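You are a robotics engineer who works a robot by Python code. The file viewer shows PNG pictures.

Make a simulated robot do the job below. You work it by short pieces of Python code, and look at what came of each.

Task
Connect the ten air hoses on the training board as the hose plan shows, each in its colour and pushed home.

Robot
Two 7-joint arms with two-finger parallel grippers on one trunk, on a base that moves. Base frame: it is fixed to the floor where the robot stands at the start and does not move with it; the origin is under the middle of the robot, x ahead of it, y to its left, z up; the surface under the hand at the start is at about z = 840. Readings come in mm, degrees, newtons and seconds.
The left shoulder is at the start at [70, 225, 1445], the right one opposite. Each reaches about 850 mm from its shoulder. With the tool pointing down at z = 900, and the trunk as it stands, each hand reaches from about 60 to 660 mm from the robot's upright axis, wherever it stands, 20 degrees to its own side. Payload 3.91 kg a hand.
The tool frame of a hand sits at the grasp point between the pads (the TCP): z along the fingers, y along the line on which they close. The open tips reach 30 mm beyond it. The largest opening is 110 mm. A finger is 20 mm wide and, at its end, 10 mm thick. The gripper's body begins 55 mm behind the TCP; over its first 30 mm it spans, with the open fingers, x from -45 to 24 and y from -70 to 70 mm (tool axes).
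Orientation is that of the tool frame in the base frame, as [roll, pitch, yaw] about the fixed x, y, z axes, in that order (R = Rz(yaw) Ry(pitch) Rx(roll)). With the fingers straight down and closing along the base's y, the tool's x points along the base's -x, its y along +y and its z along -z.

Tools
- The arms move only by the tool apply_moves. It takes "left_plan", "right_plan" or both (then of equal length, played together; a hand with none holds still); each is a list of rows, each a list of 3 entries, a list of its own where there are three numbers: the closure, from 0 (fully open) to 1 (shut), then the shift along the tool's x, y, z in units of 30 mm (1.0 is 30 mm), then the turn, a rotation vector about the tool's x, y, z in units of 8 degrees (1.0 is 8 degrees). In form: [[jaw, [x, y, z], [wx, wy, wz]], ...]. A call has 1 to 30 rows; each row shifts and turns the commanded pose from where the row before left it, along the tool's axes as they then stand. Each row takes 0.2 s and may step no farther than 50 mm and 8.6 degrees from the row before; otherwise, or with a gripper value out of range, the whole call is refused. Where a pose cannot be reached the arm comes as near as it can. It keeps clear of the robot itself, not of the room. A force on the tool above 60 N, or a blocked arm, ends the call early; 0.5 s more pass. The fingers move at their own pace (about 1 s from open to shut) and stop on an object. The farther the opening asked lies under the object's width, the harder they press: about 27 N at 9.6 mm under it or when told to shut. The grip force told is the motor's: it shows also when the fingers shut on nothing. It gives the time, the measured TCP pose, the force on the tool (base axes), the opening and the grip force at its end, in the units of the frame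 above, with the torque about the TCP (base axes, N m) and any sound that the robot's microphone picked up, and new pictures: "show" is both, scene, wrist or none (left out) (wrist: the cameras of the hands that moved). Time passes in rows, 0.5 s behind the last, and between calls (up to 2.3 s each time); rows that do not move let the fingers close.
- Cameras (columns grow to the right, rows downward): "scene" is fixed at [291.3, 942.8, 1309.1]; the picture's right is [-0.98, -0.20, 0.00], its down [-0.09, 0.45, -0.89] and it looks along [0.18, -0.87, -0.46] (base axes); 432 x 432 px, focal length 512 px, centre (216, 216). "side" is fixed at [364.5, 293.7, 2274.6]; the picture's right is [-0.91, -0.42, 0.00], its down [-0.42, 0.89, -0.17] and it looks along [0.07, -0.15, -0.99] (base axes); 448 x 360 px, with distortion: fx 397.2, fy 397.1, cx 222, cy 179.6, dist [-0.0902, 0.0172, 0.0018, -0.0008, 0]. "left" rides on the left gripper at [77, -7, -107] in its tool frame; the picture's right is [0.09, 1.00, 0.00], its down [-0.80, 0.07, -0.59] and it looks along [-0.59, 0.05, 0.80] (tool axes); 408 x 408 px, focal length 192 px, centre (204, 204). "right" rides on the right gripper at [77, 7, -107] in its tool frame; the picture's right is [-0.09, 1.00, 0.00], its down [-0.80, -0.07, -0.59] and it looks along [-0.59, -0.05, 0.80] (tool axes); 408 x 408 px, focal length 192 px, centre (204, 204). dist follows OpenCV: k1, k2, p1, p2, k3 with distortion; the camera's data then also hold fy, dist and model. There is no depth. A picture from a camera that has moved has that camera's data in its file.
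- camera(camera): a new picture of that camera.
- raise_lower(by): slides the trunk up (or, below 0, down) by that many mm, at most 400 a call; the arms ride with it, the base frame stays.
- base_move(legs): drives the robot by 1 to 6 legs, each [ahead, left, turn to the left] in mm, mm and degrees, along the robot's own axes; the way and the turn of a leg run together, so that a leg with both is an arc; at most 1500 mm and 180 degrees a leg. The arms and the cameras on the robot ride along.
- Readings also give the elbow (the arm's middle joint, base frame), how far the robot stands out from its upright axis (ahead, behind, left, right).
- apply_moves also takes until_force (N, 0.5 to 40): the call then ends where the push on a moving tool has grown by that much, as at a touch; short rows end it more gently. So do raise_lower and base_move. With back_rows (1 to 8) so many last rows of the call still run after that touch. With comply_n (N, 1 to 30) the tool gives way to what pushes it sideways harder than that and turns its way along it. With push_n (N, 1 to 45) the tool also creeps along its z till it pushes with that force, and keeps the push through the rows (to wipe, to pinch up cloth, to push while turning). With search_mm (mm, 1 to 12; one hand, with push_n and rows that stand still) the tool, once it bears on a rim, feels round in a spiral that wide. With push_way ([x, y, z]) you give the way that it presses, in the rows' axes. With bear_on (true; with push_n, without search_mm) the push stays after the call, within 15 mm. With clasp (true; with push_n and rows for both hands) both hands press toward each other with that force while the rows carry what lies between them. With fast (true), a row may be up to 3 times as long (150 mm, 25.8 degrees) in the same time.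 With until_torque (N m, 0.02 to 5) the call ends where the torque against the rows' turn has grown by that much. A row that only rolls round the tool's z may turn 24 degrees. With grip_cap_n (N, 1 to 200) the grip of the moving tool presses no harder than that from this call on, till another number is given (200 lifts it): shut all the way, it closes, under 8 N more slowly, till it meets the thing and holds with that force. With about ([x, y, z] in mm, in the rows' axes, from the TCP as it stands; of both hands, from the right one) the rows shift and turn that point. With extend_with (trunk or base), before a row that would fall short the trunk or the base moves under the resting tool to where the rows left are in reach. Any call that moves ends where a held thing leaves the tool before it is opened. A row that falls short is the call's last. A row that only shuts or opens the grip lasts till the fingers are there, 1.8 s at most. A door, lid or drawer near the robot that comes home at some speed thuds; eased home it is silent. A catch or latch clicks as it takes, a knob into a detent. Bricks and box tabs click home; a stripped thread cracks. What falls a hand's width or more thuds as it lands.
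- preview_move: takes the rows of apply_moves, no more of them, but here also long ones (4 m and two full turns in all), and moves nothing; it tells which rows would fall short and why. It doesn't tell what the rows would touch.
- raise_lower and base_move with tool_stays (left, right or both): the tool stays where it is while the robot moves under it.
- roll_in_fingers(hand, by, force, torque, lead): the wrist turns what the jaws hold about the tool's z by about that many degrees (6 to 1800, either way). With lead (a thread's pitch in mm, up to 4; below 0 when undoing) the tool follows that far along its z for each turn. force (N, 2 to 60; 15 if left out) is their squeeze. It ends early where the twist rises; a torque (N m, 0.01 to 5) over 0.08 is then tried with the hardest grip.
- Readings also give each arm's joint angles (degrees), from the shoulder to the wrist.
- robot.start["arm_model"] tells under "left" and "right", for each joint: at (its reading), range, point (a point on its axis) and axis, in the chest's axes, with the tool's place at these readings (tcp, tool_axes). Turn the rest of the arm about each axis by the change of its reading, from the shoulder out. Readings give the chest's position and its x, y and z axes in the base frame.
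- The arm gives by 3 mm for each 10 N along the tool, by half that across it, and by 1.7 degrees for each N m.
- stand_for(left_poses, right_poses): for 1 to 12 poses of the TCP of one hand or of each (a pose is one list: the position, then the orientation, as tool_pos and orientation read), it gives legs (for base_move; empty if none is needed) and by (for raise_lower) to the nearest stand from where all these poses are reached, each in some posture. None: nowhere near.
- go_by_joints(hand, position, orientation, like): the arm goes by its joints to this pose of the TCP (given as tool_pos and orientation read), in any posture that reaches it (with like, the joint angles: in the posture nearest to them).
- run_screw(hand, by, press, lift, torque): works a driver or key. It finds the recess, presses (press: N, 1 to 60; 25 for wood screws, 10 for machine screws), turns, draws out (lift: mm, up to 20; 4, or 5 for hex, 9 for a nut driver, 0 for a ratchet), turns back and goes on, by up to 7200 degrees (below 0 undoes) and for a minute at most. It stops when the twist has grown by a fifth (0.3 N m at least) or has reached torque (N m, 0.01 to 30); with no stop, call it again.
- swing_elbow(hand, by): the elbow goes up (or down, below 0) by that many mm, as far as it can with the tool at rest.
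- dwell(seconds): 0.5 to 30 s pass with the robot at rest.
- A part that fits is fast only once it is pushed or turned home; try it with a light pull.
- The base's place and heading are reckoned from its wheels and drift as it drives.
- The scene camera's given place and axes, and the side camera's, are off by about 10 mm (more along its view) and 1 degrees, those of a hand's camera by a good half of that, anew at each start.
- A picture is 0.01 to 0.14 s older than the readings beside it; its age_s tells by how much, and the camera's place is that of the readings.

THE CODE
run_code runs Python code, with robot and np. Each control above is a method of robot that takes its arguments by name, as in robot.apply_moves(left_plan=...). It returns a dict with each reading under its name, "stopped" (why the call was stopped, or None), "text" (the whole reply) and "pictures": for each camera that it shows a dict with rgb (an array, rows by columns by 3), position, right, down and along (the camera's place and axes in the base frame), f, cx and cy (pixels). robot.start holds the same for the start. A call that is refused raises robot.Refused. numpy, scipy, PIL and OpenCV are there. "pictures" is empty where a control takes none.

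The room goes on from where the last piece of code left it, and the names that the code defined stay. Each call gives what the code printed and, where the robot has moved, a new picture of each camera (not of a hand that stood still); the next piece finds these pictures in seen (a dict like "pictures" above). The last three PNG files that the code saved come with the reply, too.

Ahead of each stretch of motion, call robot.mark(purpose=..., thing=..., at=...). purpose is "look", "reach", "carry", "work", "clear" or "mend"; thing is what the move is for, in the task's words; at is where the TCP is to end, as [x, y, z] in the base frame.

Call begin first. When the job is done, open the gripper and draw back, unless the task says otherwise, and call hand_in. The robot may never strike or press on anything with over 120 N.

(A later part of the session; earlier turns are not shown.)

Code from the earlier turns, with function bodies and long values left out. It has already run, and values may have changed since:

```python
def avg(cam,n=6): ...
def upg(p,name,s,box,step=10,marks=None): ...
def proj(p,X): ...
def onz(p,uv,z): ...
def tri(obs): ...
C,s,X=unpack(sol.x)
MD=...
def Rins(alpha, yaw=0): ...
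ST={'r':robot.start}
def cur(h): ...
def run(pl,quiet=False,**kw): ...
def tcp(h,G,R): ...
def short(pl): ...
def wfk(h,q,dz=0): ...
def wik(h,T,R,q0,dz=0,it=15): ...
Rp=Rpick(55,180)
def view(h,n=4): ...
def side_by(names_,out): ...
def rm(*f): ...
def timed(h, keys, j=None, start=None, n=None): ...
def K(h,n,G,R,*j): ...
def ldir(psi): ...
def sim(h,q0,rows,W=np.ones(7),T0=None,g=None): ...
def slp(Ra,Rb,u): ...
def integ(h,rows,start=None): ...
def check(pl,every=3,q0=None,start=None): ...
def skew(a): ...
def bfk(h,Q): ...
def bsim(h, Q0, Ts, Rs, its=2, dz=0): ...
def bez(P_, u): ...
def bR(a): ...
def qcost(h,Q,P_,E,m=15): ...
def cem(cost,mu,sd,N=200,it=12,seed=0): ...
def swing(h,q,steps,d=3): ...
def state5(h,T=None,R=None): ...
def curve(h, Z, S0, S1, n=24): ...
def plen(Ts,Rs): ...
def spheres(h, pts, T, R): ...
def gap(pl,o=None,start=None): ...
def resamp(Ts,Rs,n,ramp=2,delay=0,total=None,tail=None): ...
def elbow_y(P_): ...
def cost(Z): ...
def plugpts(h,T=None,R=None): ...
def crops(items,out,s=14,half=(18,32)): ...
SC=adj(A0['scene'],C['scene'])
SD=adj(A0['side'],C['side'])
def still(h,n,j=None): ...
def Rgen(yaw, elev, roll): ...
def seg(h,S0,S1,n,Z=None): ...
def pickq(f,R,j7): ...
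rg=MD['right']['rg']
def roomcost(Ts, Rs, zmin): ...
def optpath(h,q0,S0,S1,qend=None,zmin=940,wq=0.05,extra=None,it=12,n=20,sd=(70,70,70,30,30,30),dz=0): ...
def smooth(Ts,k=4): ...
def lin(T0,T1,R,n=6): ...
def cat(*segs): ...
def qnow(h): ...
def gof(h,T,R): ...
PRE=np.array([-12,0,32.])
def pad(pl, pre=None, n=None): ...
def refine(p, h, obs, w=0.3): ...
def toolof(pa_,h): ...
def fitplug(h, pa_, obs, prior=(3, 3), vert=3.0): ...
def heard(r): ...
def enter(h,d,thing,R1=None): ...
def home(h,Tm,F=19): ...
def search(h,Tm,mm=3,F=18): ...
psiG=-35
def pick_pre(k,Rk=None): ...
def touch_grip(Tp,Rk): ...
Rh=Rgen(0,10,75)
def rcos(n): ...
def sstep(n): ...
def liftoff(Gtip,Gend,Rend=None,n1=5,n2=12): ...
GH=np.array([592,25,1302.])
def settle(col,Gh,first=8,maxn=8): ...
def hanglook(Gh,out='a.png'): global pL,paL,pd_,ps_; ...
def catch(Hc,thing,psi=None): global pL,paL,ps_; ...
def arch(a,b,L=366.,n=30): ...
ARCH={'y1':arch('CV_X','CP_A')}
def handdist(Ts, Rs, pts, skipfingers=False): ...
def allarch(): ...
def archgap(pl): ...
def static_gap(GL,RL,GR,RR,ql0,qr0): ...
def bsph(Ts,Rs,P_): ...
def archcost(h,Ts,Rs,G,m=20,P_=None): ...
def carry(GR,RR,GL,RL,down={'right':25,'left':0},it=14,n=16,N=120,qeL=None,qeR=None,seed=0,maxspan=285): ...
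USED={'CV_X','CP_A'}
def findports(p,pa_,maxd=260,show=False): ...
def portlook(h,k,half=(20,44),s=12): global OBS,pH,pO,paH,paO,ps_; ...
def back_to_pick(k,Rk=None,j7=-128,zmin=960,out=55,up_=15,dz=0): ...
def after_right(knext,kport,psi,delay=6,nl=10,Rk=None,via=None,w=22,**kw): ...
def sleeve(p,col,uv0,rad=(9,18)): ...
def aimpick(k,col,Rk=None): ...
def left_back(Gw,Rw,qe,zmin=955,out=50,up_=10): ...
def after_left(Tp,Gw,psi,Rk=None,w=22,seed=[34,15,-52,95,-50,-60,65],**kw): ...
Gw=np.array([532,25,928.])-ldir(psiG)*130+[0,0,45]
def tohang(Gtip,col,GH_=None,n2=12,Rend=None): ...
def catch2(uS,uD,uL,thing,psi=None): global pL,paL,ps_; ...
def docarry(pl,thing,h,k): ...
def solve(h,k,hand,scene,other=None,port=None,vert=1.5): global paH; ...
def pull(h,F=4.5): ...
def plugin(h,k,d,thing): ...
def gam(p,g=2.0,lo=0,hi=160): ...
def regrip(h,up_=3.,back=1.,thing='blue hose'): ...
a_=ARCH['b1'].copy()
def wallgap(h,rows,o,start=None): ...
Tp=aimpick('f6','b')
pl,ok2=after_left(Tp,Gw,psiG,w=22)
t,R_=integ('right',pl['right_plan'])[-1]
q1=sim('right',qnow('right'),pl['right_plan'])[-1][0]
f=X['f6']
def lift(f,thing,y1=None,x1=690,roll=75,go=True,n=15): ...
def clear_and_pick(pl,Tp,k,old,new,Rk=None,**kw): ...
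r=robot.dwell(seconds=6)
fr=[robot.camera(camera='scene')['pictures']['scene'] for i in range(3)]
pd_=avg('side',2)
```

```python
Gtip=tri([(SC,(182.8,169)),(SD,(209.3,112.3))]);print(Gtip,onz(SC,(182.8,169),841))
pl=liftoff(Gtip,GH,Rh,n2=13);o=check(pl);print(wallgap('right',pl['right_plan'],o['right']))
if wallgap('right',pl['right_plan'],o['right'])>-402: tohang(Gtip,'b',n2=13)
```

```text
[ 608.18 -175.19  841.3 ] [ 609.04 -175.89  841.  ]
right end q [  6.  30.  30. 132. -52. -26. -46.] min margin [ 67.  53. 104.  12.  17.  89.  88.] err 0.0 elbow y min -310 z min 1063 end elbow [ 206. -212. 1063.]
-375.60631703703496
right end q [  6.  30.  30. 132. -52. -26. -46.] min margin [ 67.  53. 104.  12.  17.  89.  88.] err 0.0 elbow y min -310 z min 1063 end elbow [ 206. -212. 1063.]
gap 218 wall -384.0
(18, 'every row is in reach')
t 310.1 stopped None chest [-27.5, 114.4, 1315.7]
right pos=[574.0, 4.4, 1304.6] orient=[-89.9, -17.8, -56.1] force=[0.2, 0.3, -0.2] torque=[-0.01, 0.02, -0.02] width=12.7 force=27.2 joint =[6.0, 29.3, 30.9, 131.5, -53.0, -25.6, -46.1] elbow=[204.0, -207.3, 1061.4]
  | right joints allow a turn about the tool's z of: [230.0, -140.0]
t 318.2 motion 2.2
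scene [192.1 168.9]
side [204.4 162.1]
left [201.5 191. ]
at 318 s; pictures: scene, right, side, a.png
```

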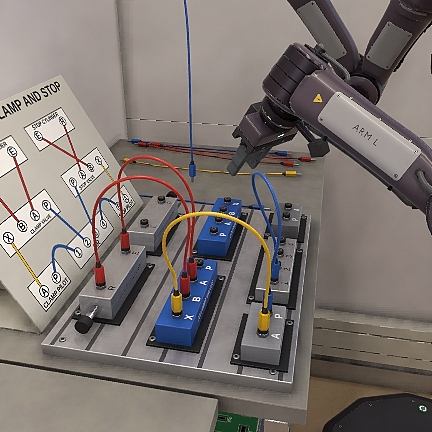

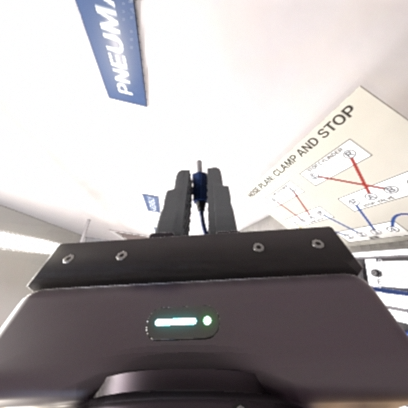

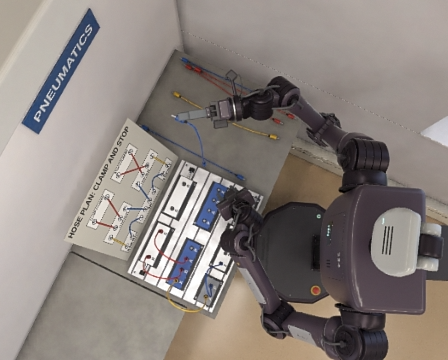

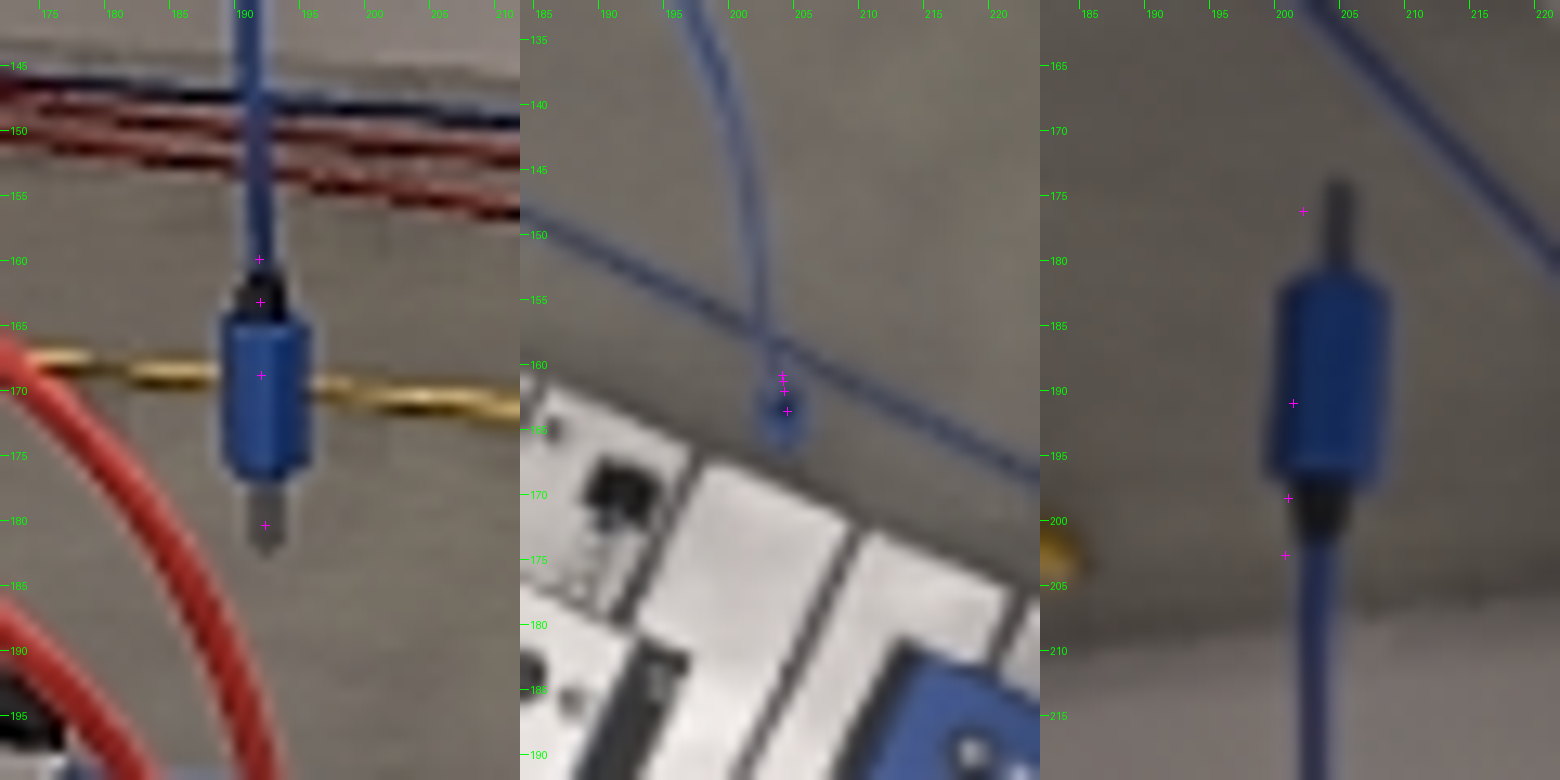

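```python
catch2((192.4,170.6),(204.4,163.7),(204.2,189.2),'blue hose')
for pr in(70,85):
  for W,psi in [((300,285,1000),-10),((290,295,990),0),((310,283,985),10),((280,310,990),-15)]:
    print(pr,W,psi,static_gap(np.array(W),Rins(35,psi),X['CV_P']+[0,0,12],Rins(35,pr),[0,30,-30,125,-20,-60,60],[20,10,-30,100,-50,-60,30]))
for psi in(0,10,20,30,40): print(psi,handdist(tcp('left',X['A2']+[0,0,12],Rins(35,psi)),Rins(35,psi),allarch()).round(),handdist(tcp('left',X['A2']+[0,0,45],Rins(35,psi)),Rins(35,psi),allarch()).round())
```

```text
refined ['SP_A', 'SV_A', 'SV_B', 'SV_P', 'SV_X'] [-0.25  0.8  -0.44  0.03  0.11 -0.09]
plug [529.96  33.32 927.34] [-0.1 -0.4 -0.5  0.5 -0.1 -0.3] reading - sight [ 0.58 -0.53  1.6 ]
left end q [ 43. -11. -61.  65. -42. -50.  54.] min margin [ 97.  12.  86.  48.  22.  52. 104.] err 0.0 elbow y min 350 z min 1064 end elbow [ 176.  350. 1110.]
146 (9, 'every row is in reach')
t 321.4 stopped None chest [-27.0, 113.9, 1315.7]
left pos=[512.1, 46.4, 947.8] orient=[-180.0, 35.0, 145.0] force=[0.6, -0.3, -0.3] torque=[-0.01, -0.01, 0.03] width=11.2 force=26.9 joint =[42.5, -10.4, -59.8, 66.1, -41.9, -50.8, 53.8] elbow=[174.2, 351.5, 1107.2]
  | left joints allow a turn about the tool's z of: [220.0, -20.0]
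plug in hand by sight [-7.53 -1.78 28.25]
70 (300, 285, 1000) -10 (52, 26, 14, array([-20.,  -9.,  -6., 139., -76., -84.,  48.]), array([ 15.,   7., -23.,  94., -58., -58.,  36.]))
70 (290, 295, 990) 0 (61, 37, 14, array([-13.,  27., -27., 141., -37., -80.,  58.]), array([ 15.,   7., -23.,  94., -58., -58.,  36.]))
70 (310, 283, 985) 10 (39, 20, 14, array([  8.,  36., -53., 136., -12., -88.,  64.]), array([ 15.,   7., -23.,  94., -58., -58.,  36.]))
70 (280, 310, 990) -15 (77, 49, 14, array([  1.,  35., -20., 141., -84., -57.,  95.]), array([ 15.,   7., -23.,  94., -58., -58.,  36.]))
85 (300, 285, 1000) -10 (66, 26, 26, array([-20.,  -9.,  -6., 139., -76., -84.,  48.]), array([ 22.,   6., -19.,  86., -73., -51.,  31.]))
85 (290, 295, 990) 0 (75, 37, 26, array([-13.,  27., -27., 141., -37., -80.,  58.]), array([ 22.,   6., -19.,  86., -73., -51.,  31.]))
85 (310, 283, 985) 10 (51, 20, 26, array([  8.,  36., -53., 136., -12., -88.,  64.]), array([ 22.,   6., -19.,  86., -73., -51.,  31.]))
85 (280, 310, 990) -15 (92, 49, 26, array([  1.,  35., -20., 141., -84., -57.,  95.]), array([ 22.,   6., -19.,  86., -73., -51.,  31.]))
0 10.0 5.0
10 14.0 9.0
20 15.0 12.0
30 16.0 14.0
40 19.0 17.0
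at 322 s; pictures: scene, left, side, a.png
```

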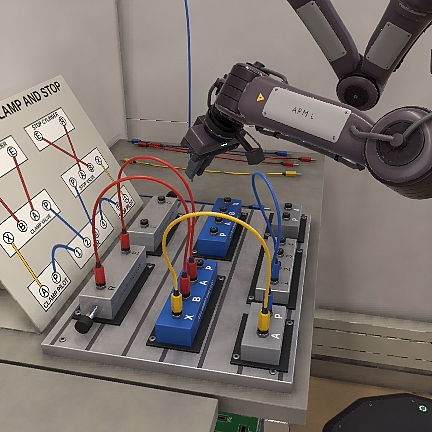

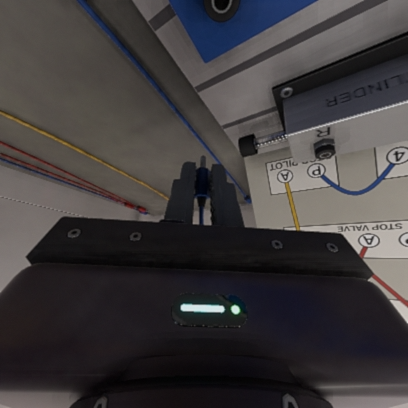

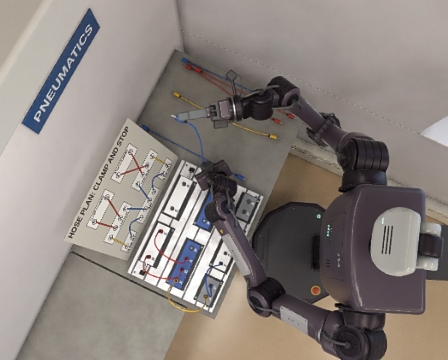

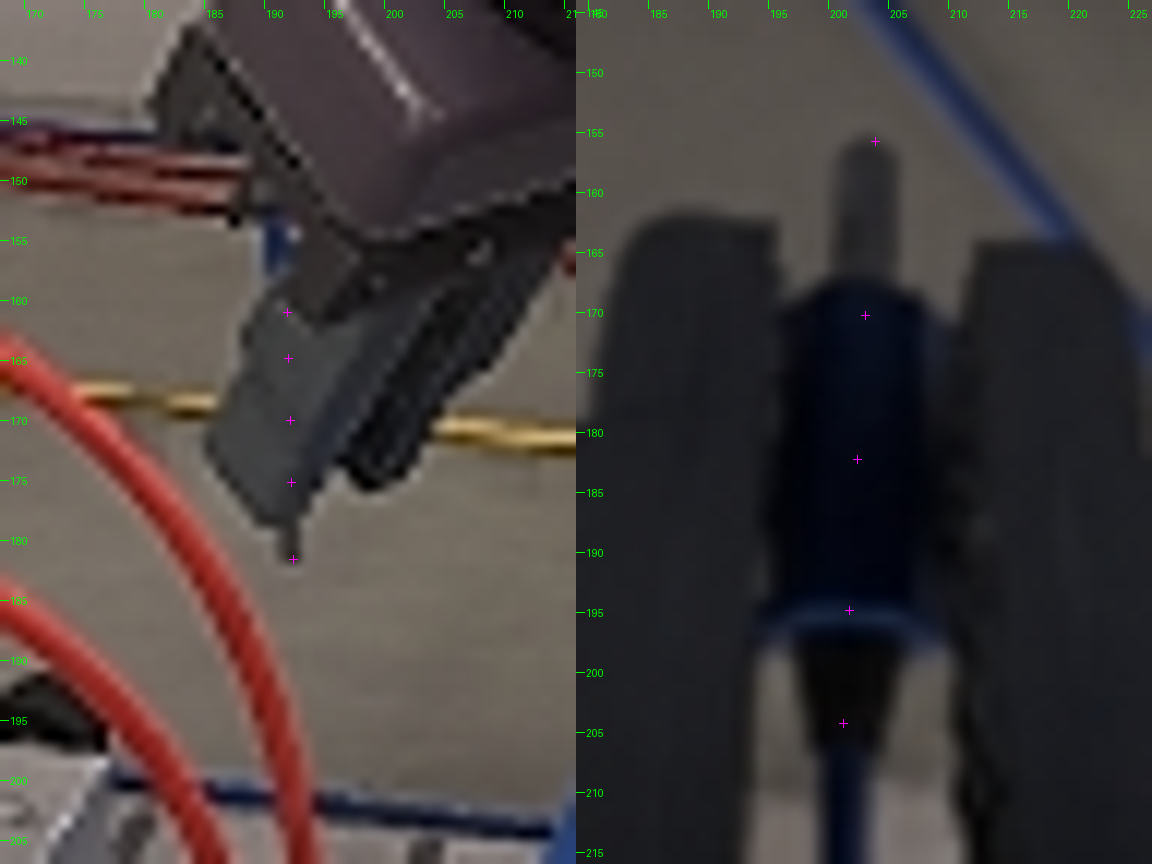

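```python
import inspect
print(cur('right'),cur('left'))
```

```text
(array([ 573.8,    4.3, 1304.6]), array([[ 0.53,  0.17,  0.83],
       [-0.79, -0.25,  0.56],
       [ 0.31, -0.95,  0.  ]])) (array([512.1,  46.4, 947.8]), array([[-0.67,  0.57,  0.47],
       [ 0.47,  0.82, -0.33],
       [-0.57, -0.  , -0.82]]))
at 322 s; pictures: none, as the robot has not moved
```

```python
pl=carry(X['CV_P']+[0,0,44],Rins(35,85),np.array([290,295,990.]),Rins(35,0))
```

```text
cost 308.0 [-90. -35.  51.  21.  11.  43.  89.  50.  60.  26.   4.  28. -71. -85. 110.  21.   3.  14.   0. -92.  27. -10.   2.   5.]
right [[581, 31, 1297], [545, 62, 1271], [524, 118, 1227], [519, 197, 1157], [505, 267, 1073], [465, 308, 991], [449, 316, 945]]
left [[516, 36, 940], [468, 42, 976], [417, 64, 1004], [372, 115, 1010], [335, 191, 1000], [300, 272, 991], [290, 295, 990]]
right end q [ 30.  16. -31.  91. -75. -42.  48.] min margin [ 72.  38. 114.  12.   3.  73. 119.] err 0.0 elbow y min -224 z min 1063 end elbow [ 286.  -87. 1071.]
left end q [-13.  20. -22. 141. -57. -82.  70.] min margin [53. 10. 87.  3. 27. 17. 97.] err 0.0 elbow y min 319 z min 1018 end elbow [-118.  423. 1036.]
hose span (of 325) [323, 300, 264, 231, 207, 195, 189, 178, 165, 164]
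gap [142, 131, 116, 100, 88, 82, 82, 87, 93, 97, 101, 107, 111, 112, 112, 109, 99, 92, 83, 80]
right to arches [364, 356, 345, 329, 311, 291, 268, 242, 212, 178, 144, 109, 75, 46, 39, 50, 39, 25, 19, 19] tip 40
left to arches [142, 144, 149, 159, 168, 168, 161, 152, 141, 125, 107, 88, 68, 49, 42, 31, 27, 33, 37, 37] tip 45
(20, 'left hand would fall short: row 12 (row 12: joint 5, 7 at its end (1 is at the shoulder); short by 10.0 mm and 1.0 degrees; another posture of the arm reaches the last pose; with extend_with the robot looks for a place from which the rows are in reach)')
at 322 s; pictures: scene, side
```

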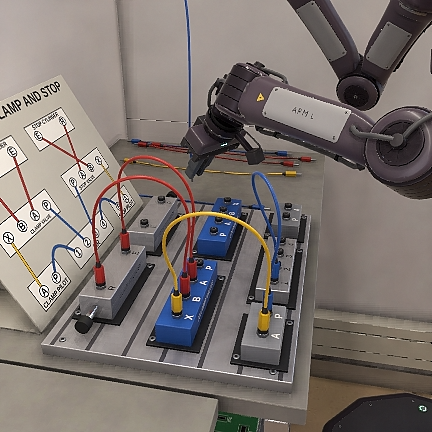

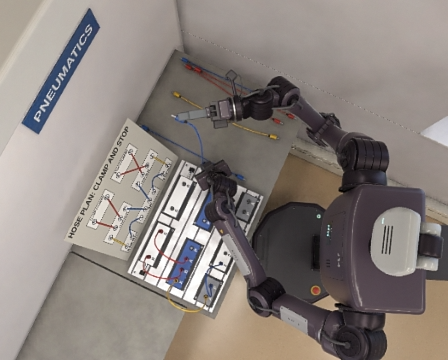

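```python
print(qnow('left'),qnow('right'))
for G,psi in [((290,295,990.),0),((310,295,975.),0),((310,280,975.),-15),((320,283,970.),10),((320,283,965.),25),((335,283,940.),25),((335,283,940.),0),((300,250,980.),0),((280,310,990.),-15)]:
    R=Rins(35,psi);q,e=wik('left',tcp('left',np.array(G),R),R,qnow('left'));print(G,psi,q.round(),np.round(e,1))
```

```text
[ 42.5 -10.4 -59.8  66.1 -41.9 -50.8  53.8] [  6.   29.3  30.9 131.6 -53.  -25.7 -46. ]
(290, 295, 990.0) 0 [-12.  18. -21. 140. -63. -82.  74.] 0.0
(310, 295, 975.0) 0 [ -5.  24. -27. 135. -60. -79.  79.] 0.0
(310, 280, 975.0) -15 [  3.  26. -26. 133. -79. -65.  87.] 0.0
(320, 283, 970.0) 10 [  6.  29. -44. 132. -42. -87.  85.] 0.0
(320, 283, 965.0) 25 [ 16.  29. -58. 128. -27. -97.  94.] 0.0
(335, 283, 940.0) 25 [ 21.  31. -64. 123. -21. -93.  94.] 0.0
(335, 283, 940.0) 0 [ 12.  36. -49. 127. -41. -72.  83.] 0.0
(300, 250, 980.0) 0 [  1.  26. -41. 135. -51. -85.  82.] 0.0
(280, 310, 990.0) -15 [  1.  35. -20. 141. -84. -57.  95.] 0.0
at 322 s; pictures: none, as the robot has not moved
```

```python
qr0=[30,16,-31,91,-75,-42,48]
for psr in (85,90,75):
  for G,psi in [((310,285,972.),0),((310,285,972.),15),((320,283,968.),10),((305,270,972.),10),((300,250,975.),10),((320,283,962.),25)]:
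    print(psr,G,psi,static_gap(np.array(G),Rins(35,psi),X['CV_P']+[0,0,25],Rins(35,psr),qnow('left'),qr0))
```

```text
85 (310, 285, 972.0) 0 (59, 17, 23, array([ -2.,  27., -32., 135., -56., -79.,  81.]), array([ 29.,  16., -32.,  88., -71., -41.,  43.]))
85 (310, 285, 972.0) 15 (55, 22, 23, array([  8.,  31., -48., 133., -37., -91.,  88.]), array([ 29.,  16., -32.,  88., -71., -41.,  43.]))
85 (320, 283, 968.0) 10 (49, 11, 23, array([  6.,  30., -44., 132., -41., -86.,  85.]), array([ 29.,  16., -32.,  88., -71., -41.,  43.]))
85 (305, 270, 972.0) 10 (61, 28, 23, array([  7.,  31., -49., 134., -40., -89.,  87.]), array([ 29.,  16., -32.,  88., -71., -41.,  43.]))
85 (300, 250, 975.0) 10 (68, 42, 23, array([ 10.,  29., -54., 134., -39., -92.,  89.]), array([ 29.,  16., -32.,  88., -71., -41.,  43.]))
85 (320, 283, 962.0) 25 (47, 17, 23, array([ 16.,  30., -59., 128., -27., -97.,  94.]), array([ 29.,  16., -32.,  88., -71., -41.,  43.]))
90 (310, 285, 972.0) 0 (64, 17, 28, array([ -2.,  27., -32., 135., -56., -79.,  81.]), array([ 31.,  16., -32.,  85., -74., -38.,  40.]))
90 (310, 285, 972.0) 15 (60, 22, 28, array([  8.,  31., -48., 133., -37., -91.,  88.]), array([ 31.,  16., -32.,  85., -74., -38.,  40.]))
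90 (320, 283, 968.0) 10 (53, 11, 28, array([  6.,  30., -44., 132., -41., -86.,  85.]), array([ 31.,  16., -32.,  85., -74., -38.,  40.]))
90 (305, 270, 972.0) 10 (66, 28, 28, array([  7.,  31., -49., 134., -40., -89.,  87.]), array([ 31.,  16., -32.,  85., -74., -38.,  40.]))
90 (300, 250, 975.0) 10 (72, 42, 28, array([ 10.,  29., -54., 134., -39., -92.,  89.]), array([ 31.,  16., -32.,  85., -74., -38.,  40.]))
90 (320, 283, 962.0) 25 (52, 17, 28, array([ 16.,  30., -59., 128., -27., -97.,  94.]), array([ 31.,  16., -32.,  85., -74., -38.,  40.]))
75 (310, 285, 972.0) 0 (51, 17, 15, array([ -2.,  27., -32., 135., -56., -79.,  81.]), array([ 25.,  16., -32.,  93., -65., -47.,  49.]))
75 (310, 285, 972.0) 15 (47, 22, 15, array([  8.,  31., -48., 133., -37., -91.,  88.]), array([ 25.,  16., -32.,  93., -65., -47.,  49.]))
75 (320, 283, 968.0) 10 (41, 11, 15, array([  6.,  30., -44., 132., -41., -86.,  85.]), array([ 25.,  16., -32.,  93., -65., -47.,  49.]))
75 (305, 270, 972.0) 10 (54, 28, 15, array([  7.,  31., -49., 134., -40., -89.,  87.]), array([ 25.,  16., -32.,  93., -65., -47.,  49.]))
75 (300, 250, 975.0) 10 (62, 42, 15, array([ 10.,  29., -54., 134., -39., -92.,  89.]), array([ 25.,  16., -32.,  93., -65., -47.,  49.]))
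75 (320, 283, 962.0) 25 (40, 17, 15, array([ 16.,  30., -59., 128., -27., -97.,  94.]), array([ 25.,  16., -32.,  93., -65., -47.,  49.]))
at 322 s; pictures: none, as the robot has not moved
```

```python
pl=carry(X['CV_P']+[0,0,44],Rins(35,87),np.array([305,268,972.]),Rins(35,8),it=18,N=150)
```

```text
cost 190.0 [-147.  -84.   49.   -4.   -2.   40.  130.   84.  147.   31.   -1.   20.  -50.   31.  102.   -0.  -11.  -11.  -29. -100.   25.   -6.    8.   -4.]
right [[571, 29, 1295], [517, 66, 1265], [510, 146, 1223], [521, 232, 1161], [503, 293, 1070], [455, 314, 976]]
left [[514, 47, 942], [456, 87, 982], [400, 118, 998], [358, 150, 992], [326, 203, 980], [307, 261, 973]]
right end q [ 33.  18. -35.  90. -74. -37.  48.] min margin [ 71.  41. 111.   9.   4.  78. 118.] err 0.0 elbow y min -249 z min 1064 end elbow [ 299.  -95. 1082.]
left end q [  3.  23. -40. 133. -62. -90.  97.] min margin [68. 14. 87. 11. 19. 24. 74.] err 0.0 elbow y min 357 z min 1019 end elbow [ -51.  459. 1037.]
hose span (of 325) [321, 293, 254, 227, 220, 223, 216, 186, 158, 154]
gap [147, 148, 149, 148, 144, 139, 134, 129, 127, 128, 128, 128, 126, 120, 109, 97, 91, 76, 71]
right to arches [364, 357, 346, 328, 307, 282, 253, 221, 187, 152, 117, 84, 51, 23, 34, 41, 26, 20, 21] tip 40
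left to arches [136, 126, 114, 103, 98, 98, 88, 81, 74, 68, 64, 56, 47, 43, 44, 35, 29, 28, 28] tip 53
(19, 'every row is in reach')
at 322 s; pictures: scene, side
```

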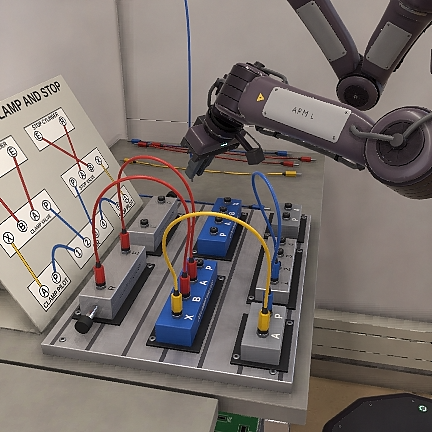

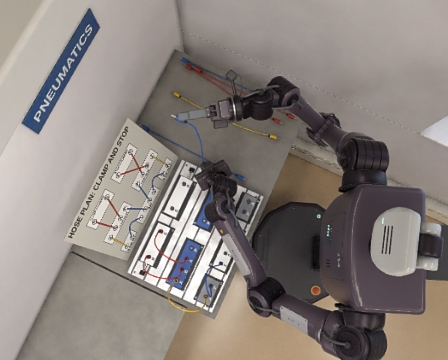

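```python
r=docarry(pl,'blue hose','right','CV_P')
```

```text
t 326.8 stopped None chest [-27.7, 115.7, 1312.9]
right pos=[447.5, 292.8, 958.6] orient=[180.0, 34.8, -93.1] force=[0.4, 0.2, 0.1] torque=[0.02, 0.0, 0.0] width=12.7 force=26.8 joint =[39.8, 25.0, -46.5, 91.3, -68.0, -29.1, 54.0] elbow=[325.6, -115.7, 1107.5]
left pos=[284.0, 263.5, 990.7] orient=[179.8, 35.1, -171.9] force=[-0.2, -0.1, -0.4] torque=[-0.04, 0.0, -0.01] width=11.2 force=27.3 joint =[3.2, 23.5, -41.2, 133.2, -60.1, -90.6, 96.4] elbow=[-48.9, 464.1, 1033.4]
  | left joints allow a turn about the tool's z of: [270.0, -150.0]
  | right joints allow a turn about the tool's z of: [130.0, -280.0]
A2 0.73 [351.8  95.4] [0.1 2.4] | CV_P 0.8 [200.1 150.3] [0.7 1.1] | 
refined [-0.4  -0.73 -0.49  0.09 -0.   -0.1 ] {'A2': [-0.0, -0.3], 'CV_P': [-0.1, 0.1]}
scene tip,centre,back,boot,port [[198.6, 250.6], [198.3, 236.1], [198.2, 229.0], [198.1, 224.2], [198.9, 260.7]]
right tip,centre,back,boot,port [[199.0, 163.5], [200.4, 190.0], [201.1, 203.7], [201.7, 213.2], [200.0, 150.5]]
left tip,centre,back,boot,port [[213.8, 190.8], [213.5, 205.1], [213.3, 212.2], [213.1, 217.1], [216.4, 182.3]]
at 327 s; pictures: scene, right, left, side, a.png
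```

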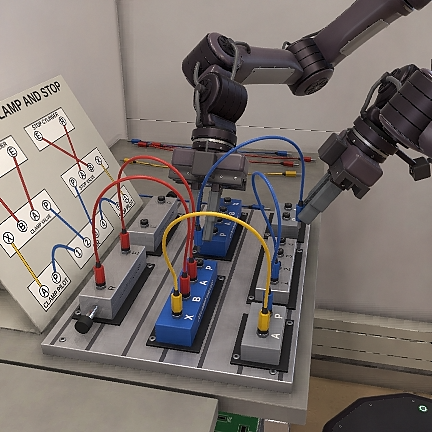

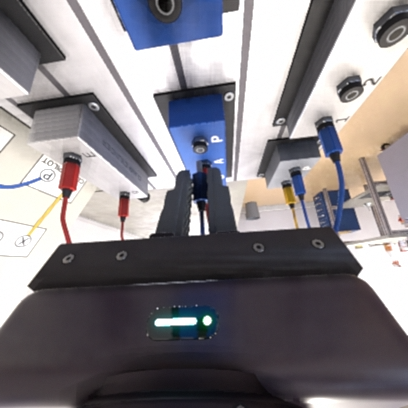

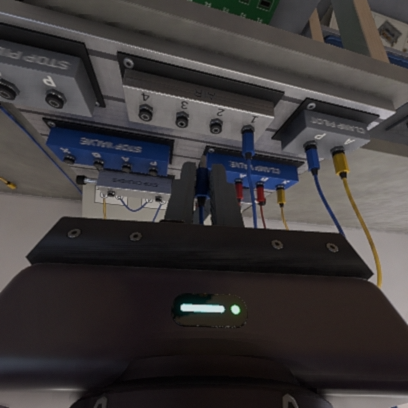

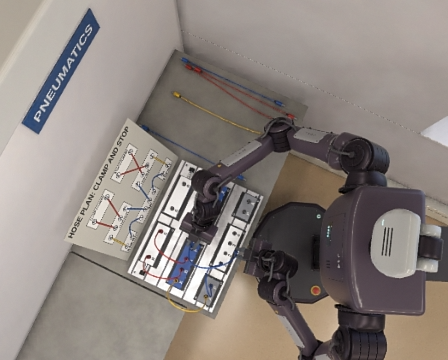

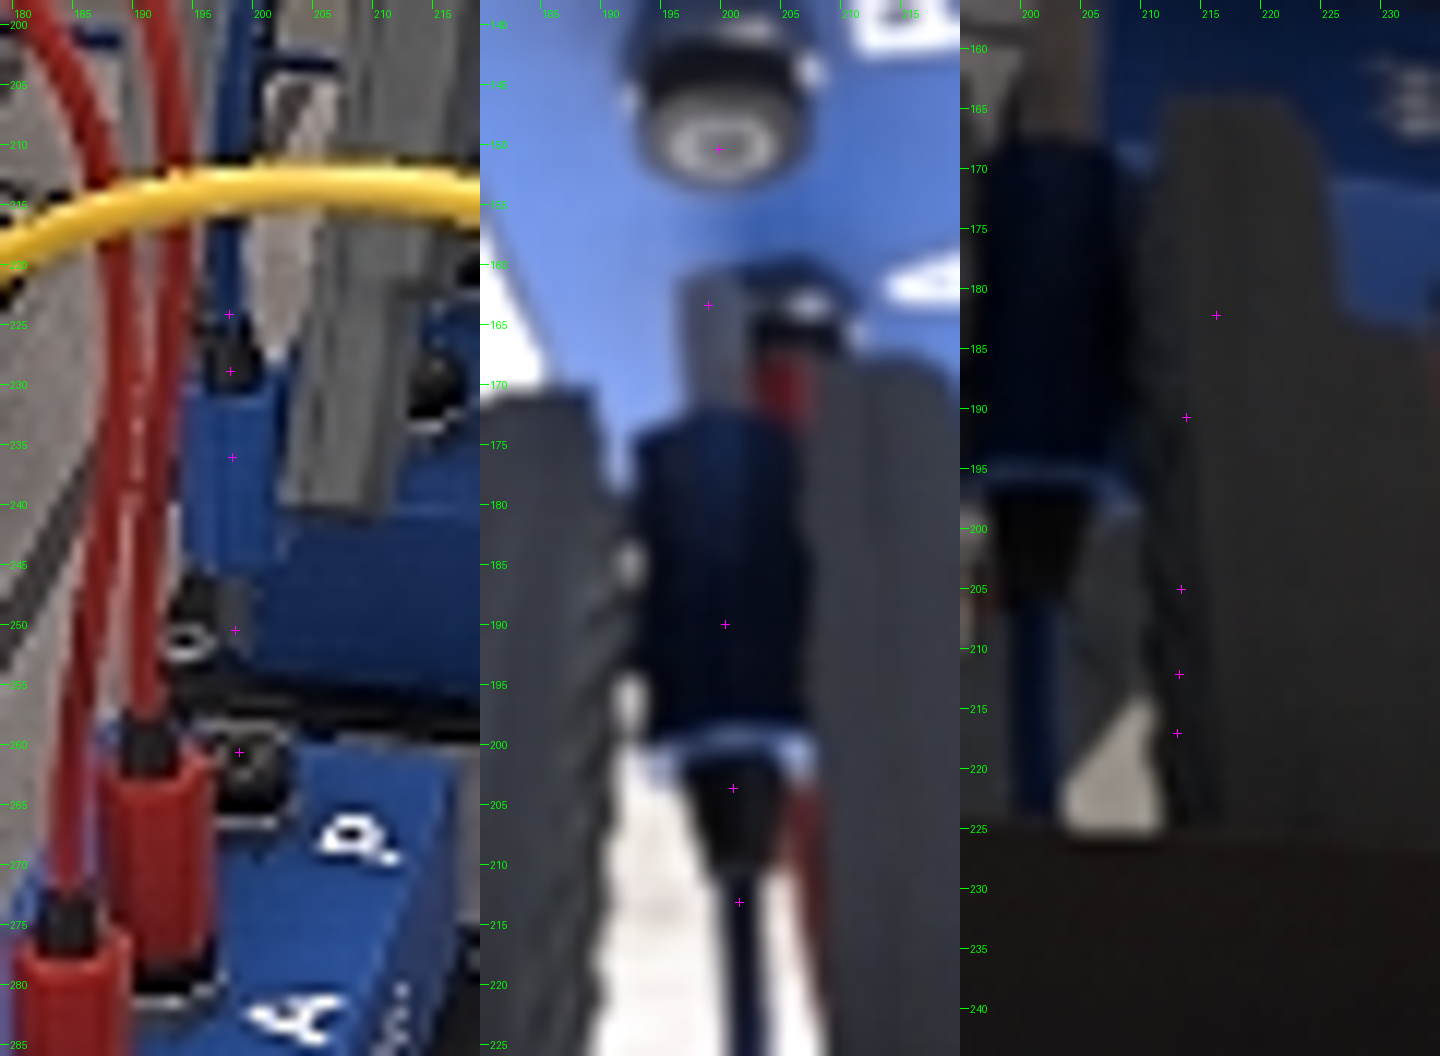

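```python
d=solve('right','CV_P',[(199.1,161.8),(200.8,202.3)],[(198.3,251.3),(198.0,230.1)])
if np.hypot(d[0],d[1])<4: ok=plugin('right','CV_P',d,'blue hose')
```

```text
plug in hand [-6.98 27.43 -0.25 -0.08  0.  ] res [-0.5 -0.3  0.3  0.7  0.5  0.8  0.3 -0.3]
to mouth [ -1.15   3.25 -14.01] axis [-0. -0. -1.] tool by sight - reading [ 1.15 -1.58 -0.34]
enter: depth 6.3 force [0.1, 0.1, -0.9] [] stopped in row 9 (
press: depth 14.3 force [-1.6, -1.3, 1.5] ['heard: snap'] stopped in row 6 (
pull: rose 0.2 force [0.5, -0.1, -1.8] [] stopped in row 4 (
OK ['heard: snap']
at 332 s; pictures: scene, right, side, a.png
```

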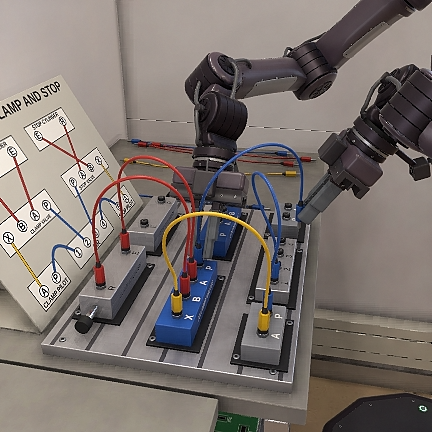

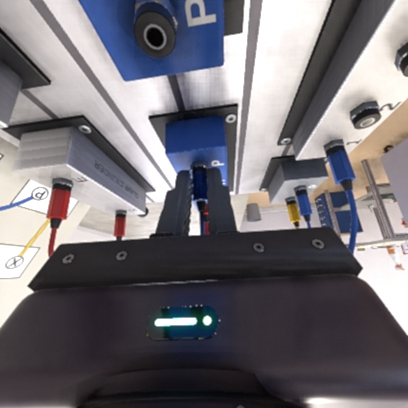

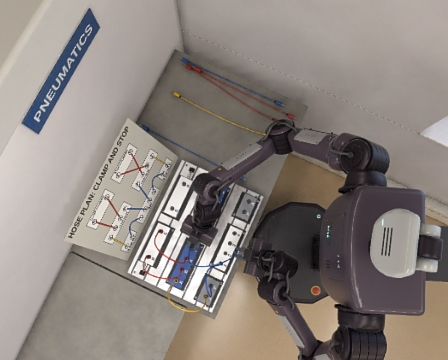

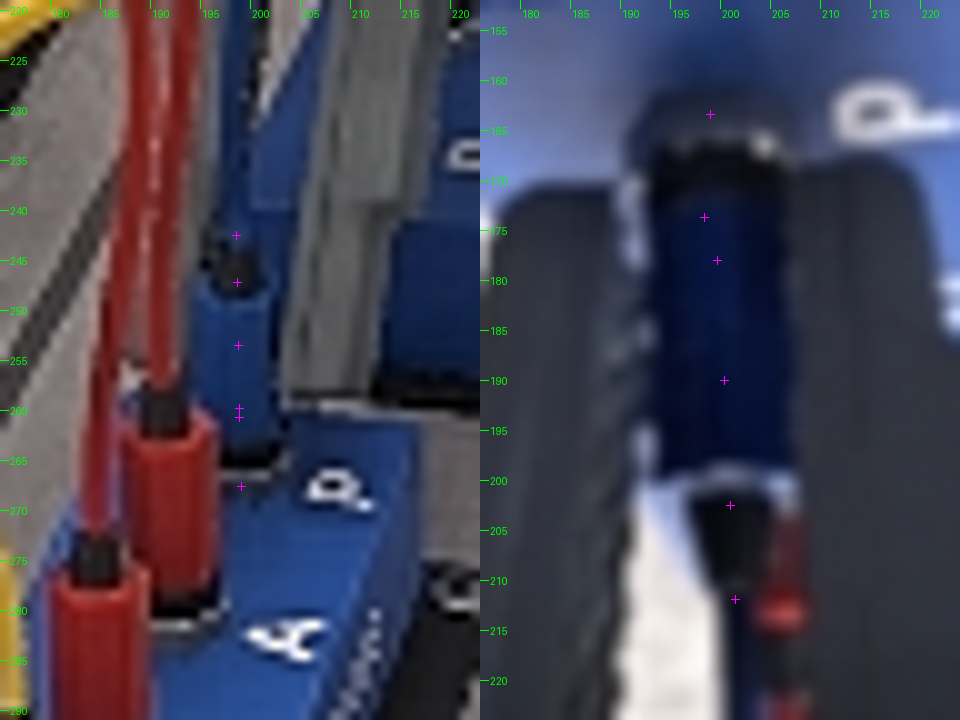

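```python
print(PRE, {k:v for k,v in X.items() if k[0] in 'fn'})
pd_=avg('side',4);upg(pd_,'a.png',9,(165,45,305,145))
ps_=avg('scene',4);upg(ps_,'b.png',9,(110,125,200,190))
```

```text
[-12.   0.  32.] {'f0': array([804.17, -17.49, 846.83]), 'f1': array([727.98, -50.87, 846.8 ]), 'f2': array([758.39, -82.41, 846.87]), 'f3': array([ 757.89, -117.68,  846.78]), 'f4': array([ 770.97, -156.54,  846.81]), 'f5': array([ 757.62, -187.38,  846.84]), 'f6': array([ 757.26, -221.65,  846.81]), 'f7': array([ 756.84, -272.41,  846.8 ]), 'f8': array([ 722.05, -314.18,  846.83]), 'f9': array([ 785.6 , -331.89,  846.8 ]), 'n0': array([398.42,   8.  , 846.87]), 'n1': array([322.28, -33.68, 846.87]), 'n2': array([352.59, -79.81, 846.93]), 'n3': array([ 351.86, -114.63,  846.83]), 'n4': array([ 365.24, -154.  ,  846.79]), 'n5': array([ 350.98, -185.01,  846.84]), 'n6': array([ 350.45, -219.46,  846.74]), 'n7': array([ 352.06, -250.29,  846.89]), 'n8': array([ 315.86, -289.92,  846.83]), 'n9': array([ 379.85, -319.73,  846.83])}
at 332 s; pictures: a.png, b.png
```

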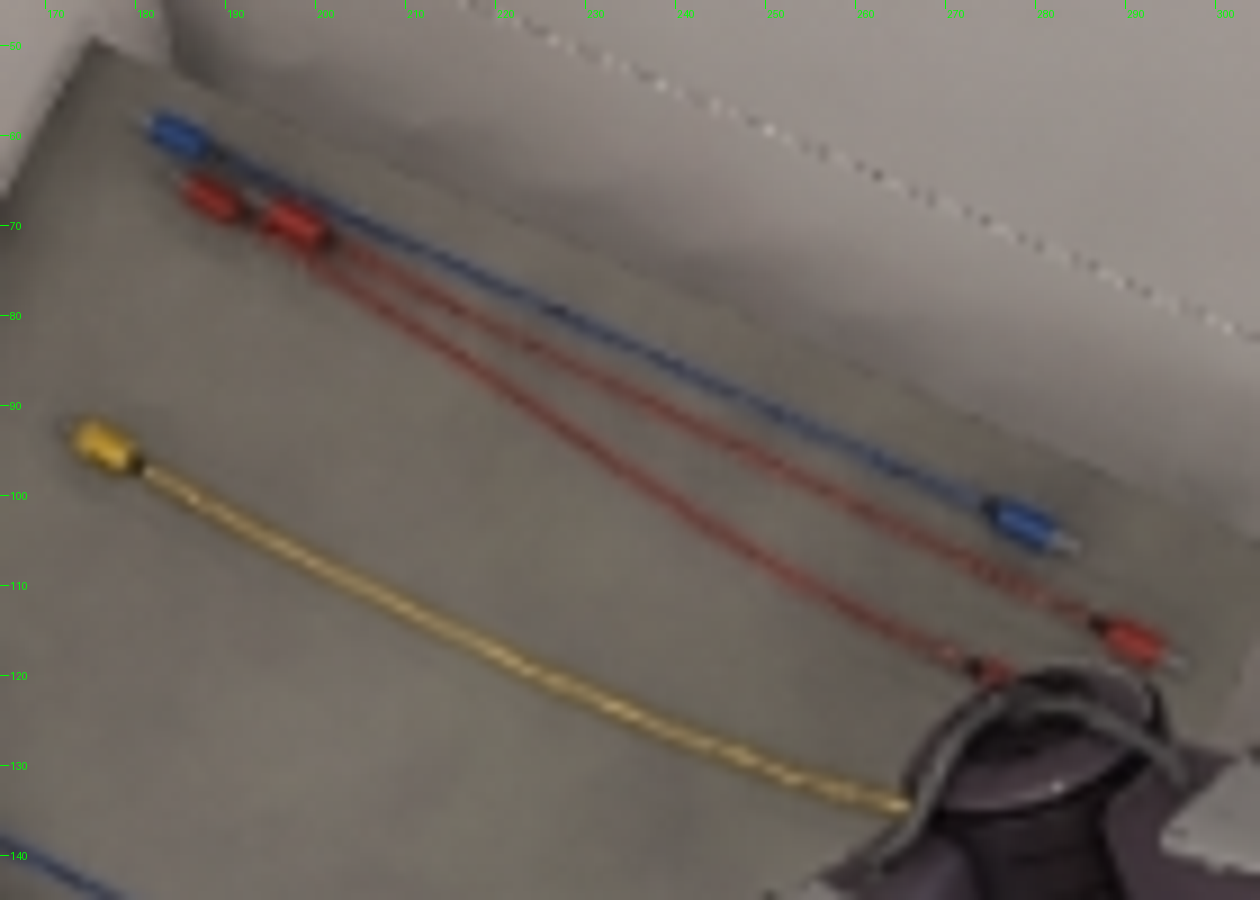

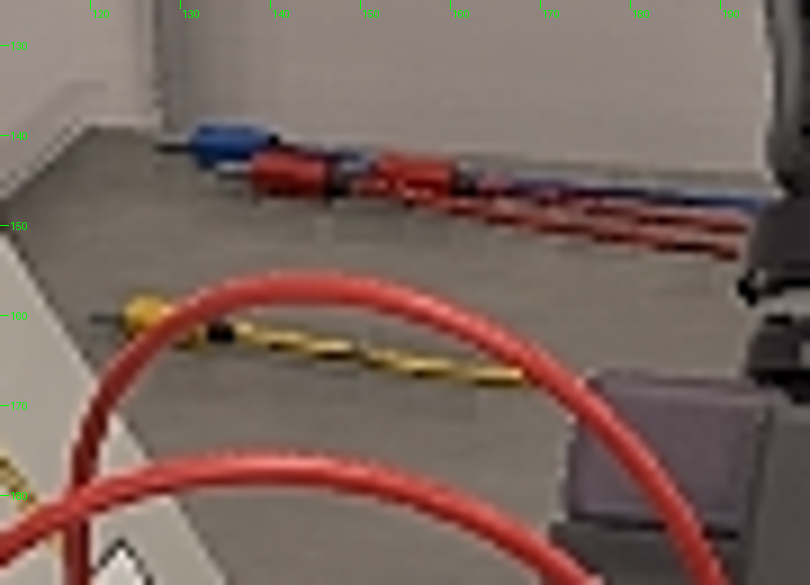

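```python
for k,uv,uS in(('f9',(184.6,59.8),(135.3,141.2)),('f7',(188.6,67.0),(142.0,144.4)),('f8',(197.6,69.6),(156.0,144.3)),('f5',(176.5,94.5),(127.8,160.6))):
    print(k,onz(SD,uv,846.8).round(1),tri([(SD,uv),(SC,uS)]).round(1),X[k].round(1))
for k in('f9','f8','f7','f0'):
  for dz in(0,-20,-40,-60):
    for G in(X[k],X[k]+PRE):
        T=tcp('right',G,Rp);q,e=wik('right',T,Rp,[35,40,-48,40,-20,-30,-125],dz=dz,it=30);P_=wfk('right',q,dz)[2]
        print(k,dz,G.round(),q.round(),round(float(e),1),P_[3].round(),elbow_y(P_).round())
print(MD['right']['rg'].tolist())
```

```text
f9 [ 786.5 -331.8  846.8] [ 786.9 -331.5  847.2] [ 785.6 -331.9  846.8]
f7 [ 758.9 -310.4  846.8] [ 759.6 -310.   847.2] [ 756.8 -272.4  846.8]
f8 [ 722.1 -315.   846.8] [ 721.7 -314.1  849. ] [ 722.1 -314.2  846.8]
f5 [ 751.9 -187.   846.8] [ 753.3 -186.4  847.2] [ 757.6 -187.4  846.8]
f9 0 [ 786. -332.  847.] [  42.   46.  -44.   16.  -13.   13. -118.] 0.0 [ 328. -217. 1162.] -285.0
f9 0 [ 774. -332.  879.] [  29.   57.  -36.   40.  -14.    3. -112.] 0.0 [ 286. -272. 1170.] -338.0
f9 -20 [ 786. -332.  847.] [  36.   52.  -39.   29.  -15.    7. -116.] 0.0 [ 308. -246. 1145.] -313.0
f9 -20 [ 774. -332.  879.] [  27.   60.  -34.   45.  -15.    1. -110.] 0.0 [ 279. -284. 1159.] -349.0
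f9 -40 [ 786. -332.  847.] [  33.   55.  -37.   36.  -16.    3. -114.] 0.0 [ 298. -263. 1132.] -330.0
f9 -40 [ 774. -332.  879.] [  25.   63.  -32.   50.  -17.   -1. -109.] 0.0 [ 273. -294. 1148.] -358.0
f9 -60 [ 786. -332.  847.] [  31.   58.  -35.   42.  -17.    1. -113.] 0.0 [ 290. -275. 1120.] -342.0
f9 -60 [ 774. -332.  879.] [  24.   65.  -31.   53.  -18.   -3. -107.] 0.0 [ 269. -302. 1138.] -366.0
f8 0 [ 722. -314.  847.] [  13.   62.  -34.   56.   -4.   -2. -104.] 0.0 [ 245. -301. 1169.] -363.0
f8 0 [ 710. -314.  879.] [  6.  69. -32.  66.  -4.  -5. -97.] 0.0 [ 232. -325. 1200.] -382.0
f8 -20 [ 722. -314.  847.] [  11.   65.  -33.   60.   -5.   -4. -101.] 0.0 [ 241. -312. 1163.] -372.0
f8 -20 [ 710. -314.  879.] [  4.  73. -30.  69.  -4.  -6. -95.] 0.0 [ 230. -332. 1196.] -387.0
f8 -40 [ 722. -314.  847.] [  9.  68. -31.  64.  -6.  -5. -99.] 0.0 [ 238. -321. 1157.] -379.0
f8 -40 [ 710. -314.  879.] [  2.  76. -29.  73.  -5.  -7. -92.] 0.0 [ 228. -339. 1192.] -391.0
f8 -60 [ 722. -314.  847.] [  7.  71. -30.  68.  -7.  -6. -97.] 0.0 [ 235. -328. 1152.] -385.0
f8 -60 [ 710. -314.  879.] [  1.  80. -28.  76.  -6.  -8. -89.] 0.0 [ 228. -344. 1191.] -394.0
f7 0 [ 757. -272.  847.] [  22.   55.  -37.   51.   -7.   -5. -109.] 0.0 [ 270. -272. 1153.] -337.0
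f7 0 [ 745. -272.  879.] [  16.   62.  -34.   62.   -8.   -9. -104.] 0.0 [ 254. -299. 1174.] -362.0
f7 -20 [ 757. -272.  847.] [  21.   58.  -35.   55.   -8.   -7. -107.] 0.0 [ 265. -284. 1143.] -348.0
f7 -20 [ 745. -272.  879.] [  15.   65.  -32.   65.  -10.  -11. -102.] 0.0 [ 251. -308. 1166.] -369.0
f7 -40 [ 757. -272.  847.] [  19.   61.  -34.   59.  -10.   -9. -105.] 0.0 [ 261. -294. 1133.] -357.0
f7 -40 [ 745. -272.  879.] [  14.   68.  -31.   69.  -11.  -12. -100.] 0.0 [ 248. -315. 1158.] -376.0
f7 -60 [ 757. -272.  847.] [  18.   64.  -32.   63.  -12.  -10. -103.] 0.0 [ 258. -302. 1124.] -365.0
f7 -60 [ 745. -272.  879.] [ 14.  70. -29.  72. -13. -13. -98.] 0.0 [ 246. -322. 1150.] -381.0
f0 0 [804. -17. 847.] [  40.   31.  -49.   46.    0.  -27. -114.] 0.0 [ 328. -149. 1119.] -217.0
f0 0 [792. -17. 879.] [  37.   37.  -47.   59.   -2.  -33. -112.] 0.0 [ 319. -180. 1124.] -247.0
f0 -20 [804. -17. 847.] [  39.   34.  -48.   52.   -2.  -30. -114.] 0.0 [ 326. -162. 1103.] -230.0
f0 -20 [792. -17. 879.] [  37.   39.  -46.   62.   -4.  -36. -112.] 0.0 [ 319. -189. 1109.] -257.0
f0 -40 [804. -17. 847.] [  39.   36.  -47.   56.   -4.  -32. -113.] 0.0 [ 326. -173. 1088.] -241.0
f0 -40 [792. -17. 879.] [  37.   41.  -44.   66.   -7.  -38. -111.] 0.0 [ 319. -196. 1094.] -265.0
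f0 -60 [804. -17. 847.] [  39.   38.  -45.   60.   -6.  -35. -112.] 0.0 [ 326. -182. 1073.] -250.0
f0 -60 [792. -17. 879.] [  37.   42.  -43.   69.   -9.  -40. -110.] 0.0 [ 319. -202. 1079.] -271.0
[[-66.0, 170.0], [-23.0, 147.0], [-147.0, 147.0], [2.0, 144.0], [-84.0, 84.0], [-115.0, 115.0], [-172.0, 172.0]]
at 332 s; pictures: none, as the robot has not moved
```

```python
X['f7']=np.array([759.2,-310.2,846.8]);X['f5']=np.array([752.5,-186.8,846.8]);X['f9']=np.array([786.4,-331.8,846.8])
for G in (X['f9']+[-45,0,85],X['f9']+PRE):
    for j7 in(-128,-120,-112):
        q=pickq(G,Rp,j7);print(G,j7,q.round(),elbow_y(wfk('right',q)[2]).round())
pl,ok=after_right('f9','A2',20,delay=6,via=[330,280,962],w=20)
```

```text
[ 741.4 -331.8  931.8] -128 [   5.   54.    7.   61.  -27.  -12. -127.] -366.0
[ 741.4 -331.8  931.8] -120 [   5.   59.   -0.   62.  -23.   -9. -120.] -376.0
[ 741.4 -331.8  931.8] -112 [   6.   64.  -10.   62.  -19.   -6. -111.] -382.0
[ 774.4 -331.8  878.8] -128 [  26.   52.  -19.   39.  -19.   -0. -126.] -333.0
[ 774.4 -331.8  878.8] -120 [  27.   55.  -27.   39.  -17.    2. -119.] -336.0
[ 774.4 -331.8  878.8] -112 [  30.   57.  -38.   40.  -13.    3. -110.] -337.0
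cost 274.0 [ 98. -23.  96.  39.   7.  36.  57.  52.  22.  69. -41.  88.] want [   5.   54.    7.   61.  -27.  -12. -127.]
[[447, 311, 927], [481, 246, 987], [539, 172, 1002], [587, 104, 1007], [630, 33, 1003], [669, -50, 990], [703, -148, 967], [724, -233, 949], [736, -299, 936], [766, -332, 892]]
right end q [  23.   50.  -10.   40.  -22.   -2. -132.] min margin [69. 47. 88. 28.  8. 58. 40.] err 0.0 elbow y min -303 z min 1101 end elbow [ 277. -258. 1143.]
left end q [ 15.  25. -51. 123. -57. -91. 113.] min margin [69. 44. 96. 11. 24. 20. 59.] err 0.0 elbow y min 456 z min 1033 end elbow [  -2.  485. 1049.]
hose span (of 325) [164, 148, 176, 223, 267, 313, 362, 415, 473, 534, 592, 638, 675, 705, 734]
gap [61, 64, 75, 96, 124, 156, 186, 213, 240, 265, 270, 272, 274, 279, 285, 289, 289, 290, 291, 293, 294, 296, 297, 299, 300, 301, 302, 298, 290, 286] wall -375.0
right to arches [25, 25, 29, 64, 86, 89, 101, 119, 140, 163, 186, 211, 237, 263, 291, 320, 352, 385, 420, 453, 484, 512, 529, 539, 549, 558, 565, 573, 578, 580] tip 44
left to arches [30, 30, 30, 30, 30, 30, 28, 25, 21, 16, 12, 9, 8, 8, 10, 12, 12, 12, 12, 12, 12, 12, 12, 12, 12, 12, 12, 12, 12, 12] tip 37
(30, 'every row is in reach')
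at 332 s; pictures: scene, side
```

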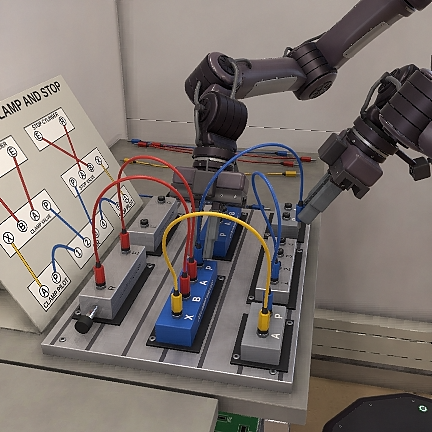

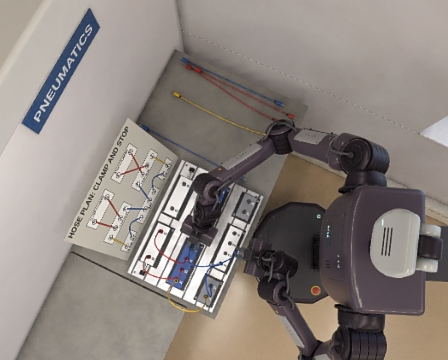

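```python
pl,ok=after_right('f9','A2',29,delay=6,via=[328,277,960],w=20)
o=check(pl);print('wallgap',wallgap('right',pl['right_plan'],o['right']))
```

```text
cost 274.0 [ 98. -23.  96.  39.   7.  36.  57.  52.  22.  69. -41.  88.] want [   5.   54.    7.   61.  -27.  -12. -127.]
[[447, 311, 927], [481, 246, 987], [539, 172, 1002], [587, 104, 1007], [630, 33, 1003], [669, -50, 990], [703, -148, 967], [724, -233, 949], [736, -299, 936], [766, -332, 892]]
right end q [  23.   50.  -10.   40.  -22.   -2. -132.] min margin [69. 47. 88. 28.  8. 58. 40.] err 0.0 elbow y min -303 z min 1101 end elbow [ 277. -258. 1143.]
left end q [ 14.  21. -52. 120. -54. -99. 116.] min margin [69. 41. 95. 11. 24. 13. 56.] err 0.0 elbow y min 446 z min 1031 end elbow [   2.  464. 1039.]
hose span (of 325) [164, 148, 176, 223, 268, 313, 361, 415, 473, 534, 592, 638, 675, 705, 734]
gap [61, 64, 75, 96, 124, 156, 185, 211, 236, 257, 257, 257, 257, 262, 269, 273, 273, 274, 276, 277, 279, 280, 282, 284, 285, 286, 286, 283, 275, 270] wall -375.0
right to arches [25, 25, 29, 64, 86, 89, 101, 119, 140, 163, 186, 211, 237, 263, 291, 320, 352, 385, 420, 453, 484, 512, 529, 539, 549, 558, 565, 573, 578, 580] tip 44
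left to arches [30, 30, 30, 30, 30, 30, 29, 27, 24, 20, 18, 15, 14, 13, 13, 14, 14, 14, 14, 14, 14, 14, 14, 14, 14, 14, 14, 14, 14, 14] tip 38
(30, 'every row is in reach')
right end q [  23.   50.  -10.   40.  -22.   -2. -132.] min margin [69. 47. 88. 28.  8. 58. 40.] err 0.0 elbow y min -303 z min 1101 end elbow [ 277. -258. 1143.]
left end q [ 14.  21. -52. 120. -54. -99. 116.] min margin [69. 41. 95. 11. 24. 13. 56.] err 0.0 elbow y min 446 z min 1031 end elbow [   2.  464. 1039.]
hose span (of 325) [164, 148, 176, 223, 268, 313, 361, 415, 473, 534, 592, 638, 675, 705, 734]
wallgap -428.43306885446
at 332 s; pictures: scene, side
```

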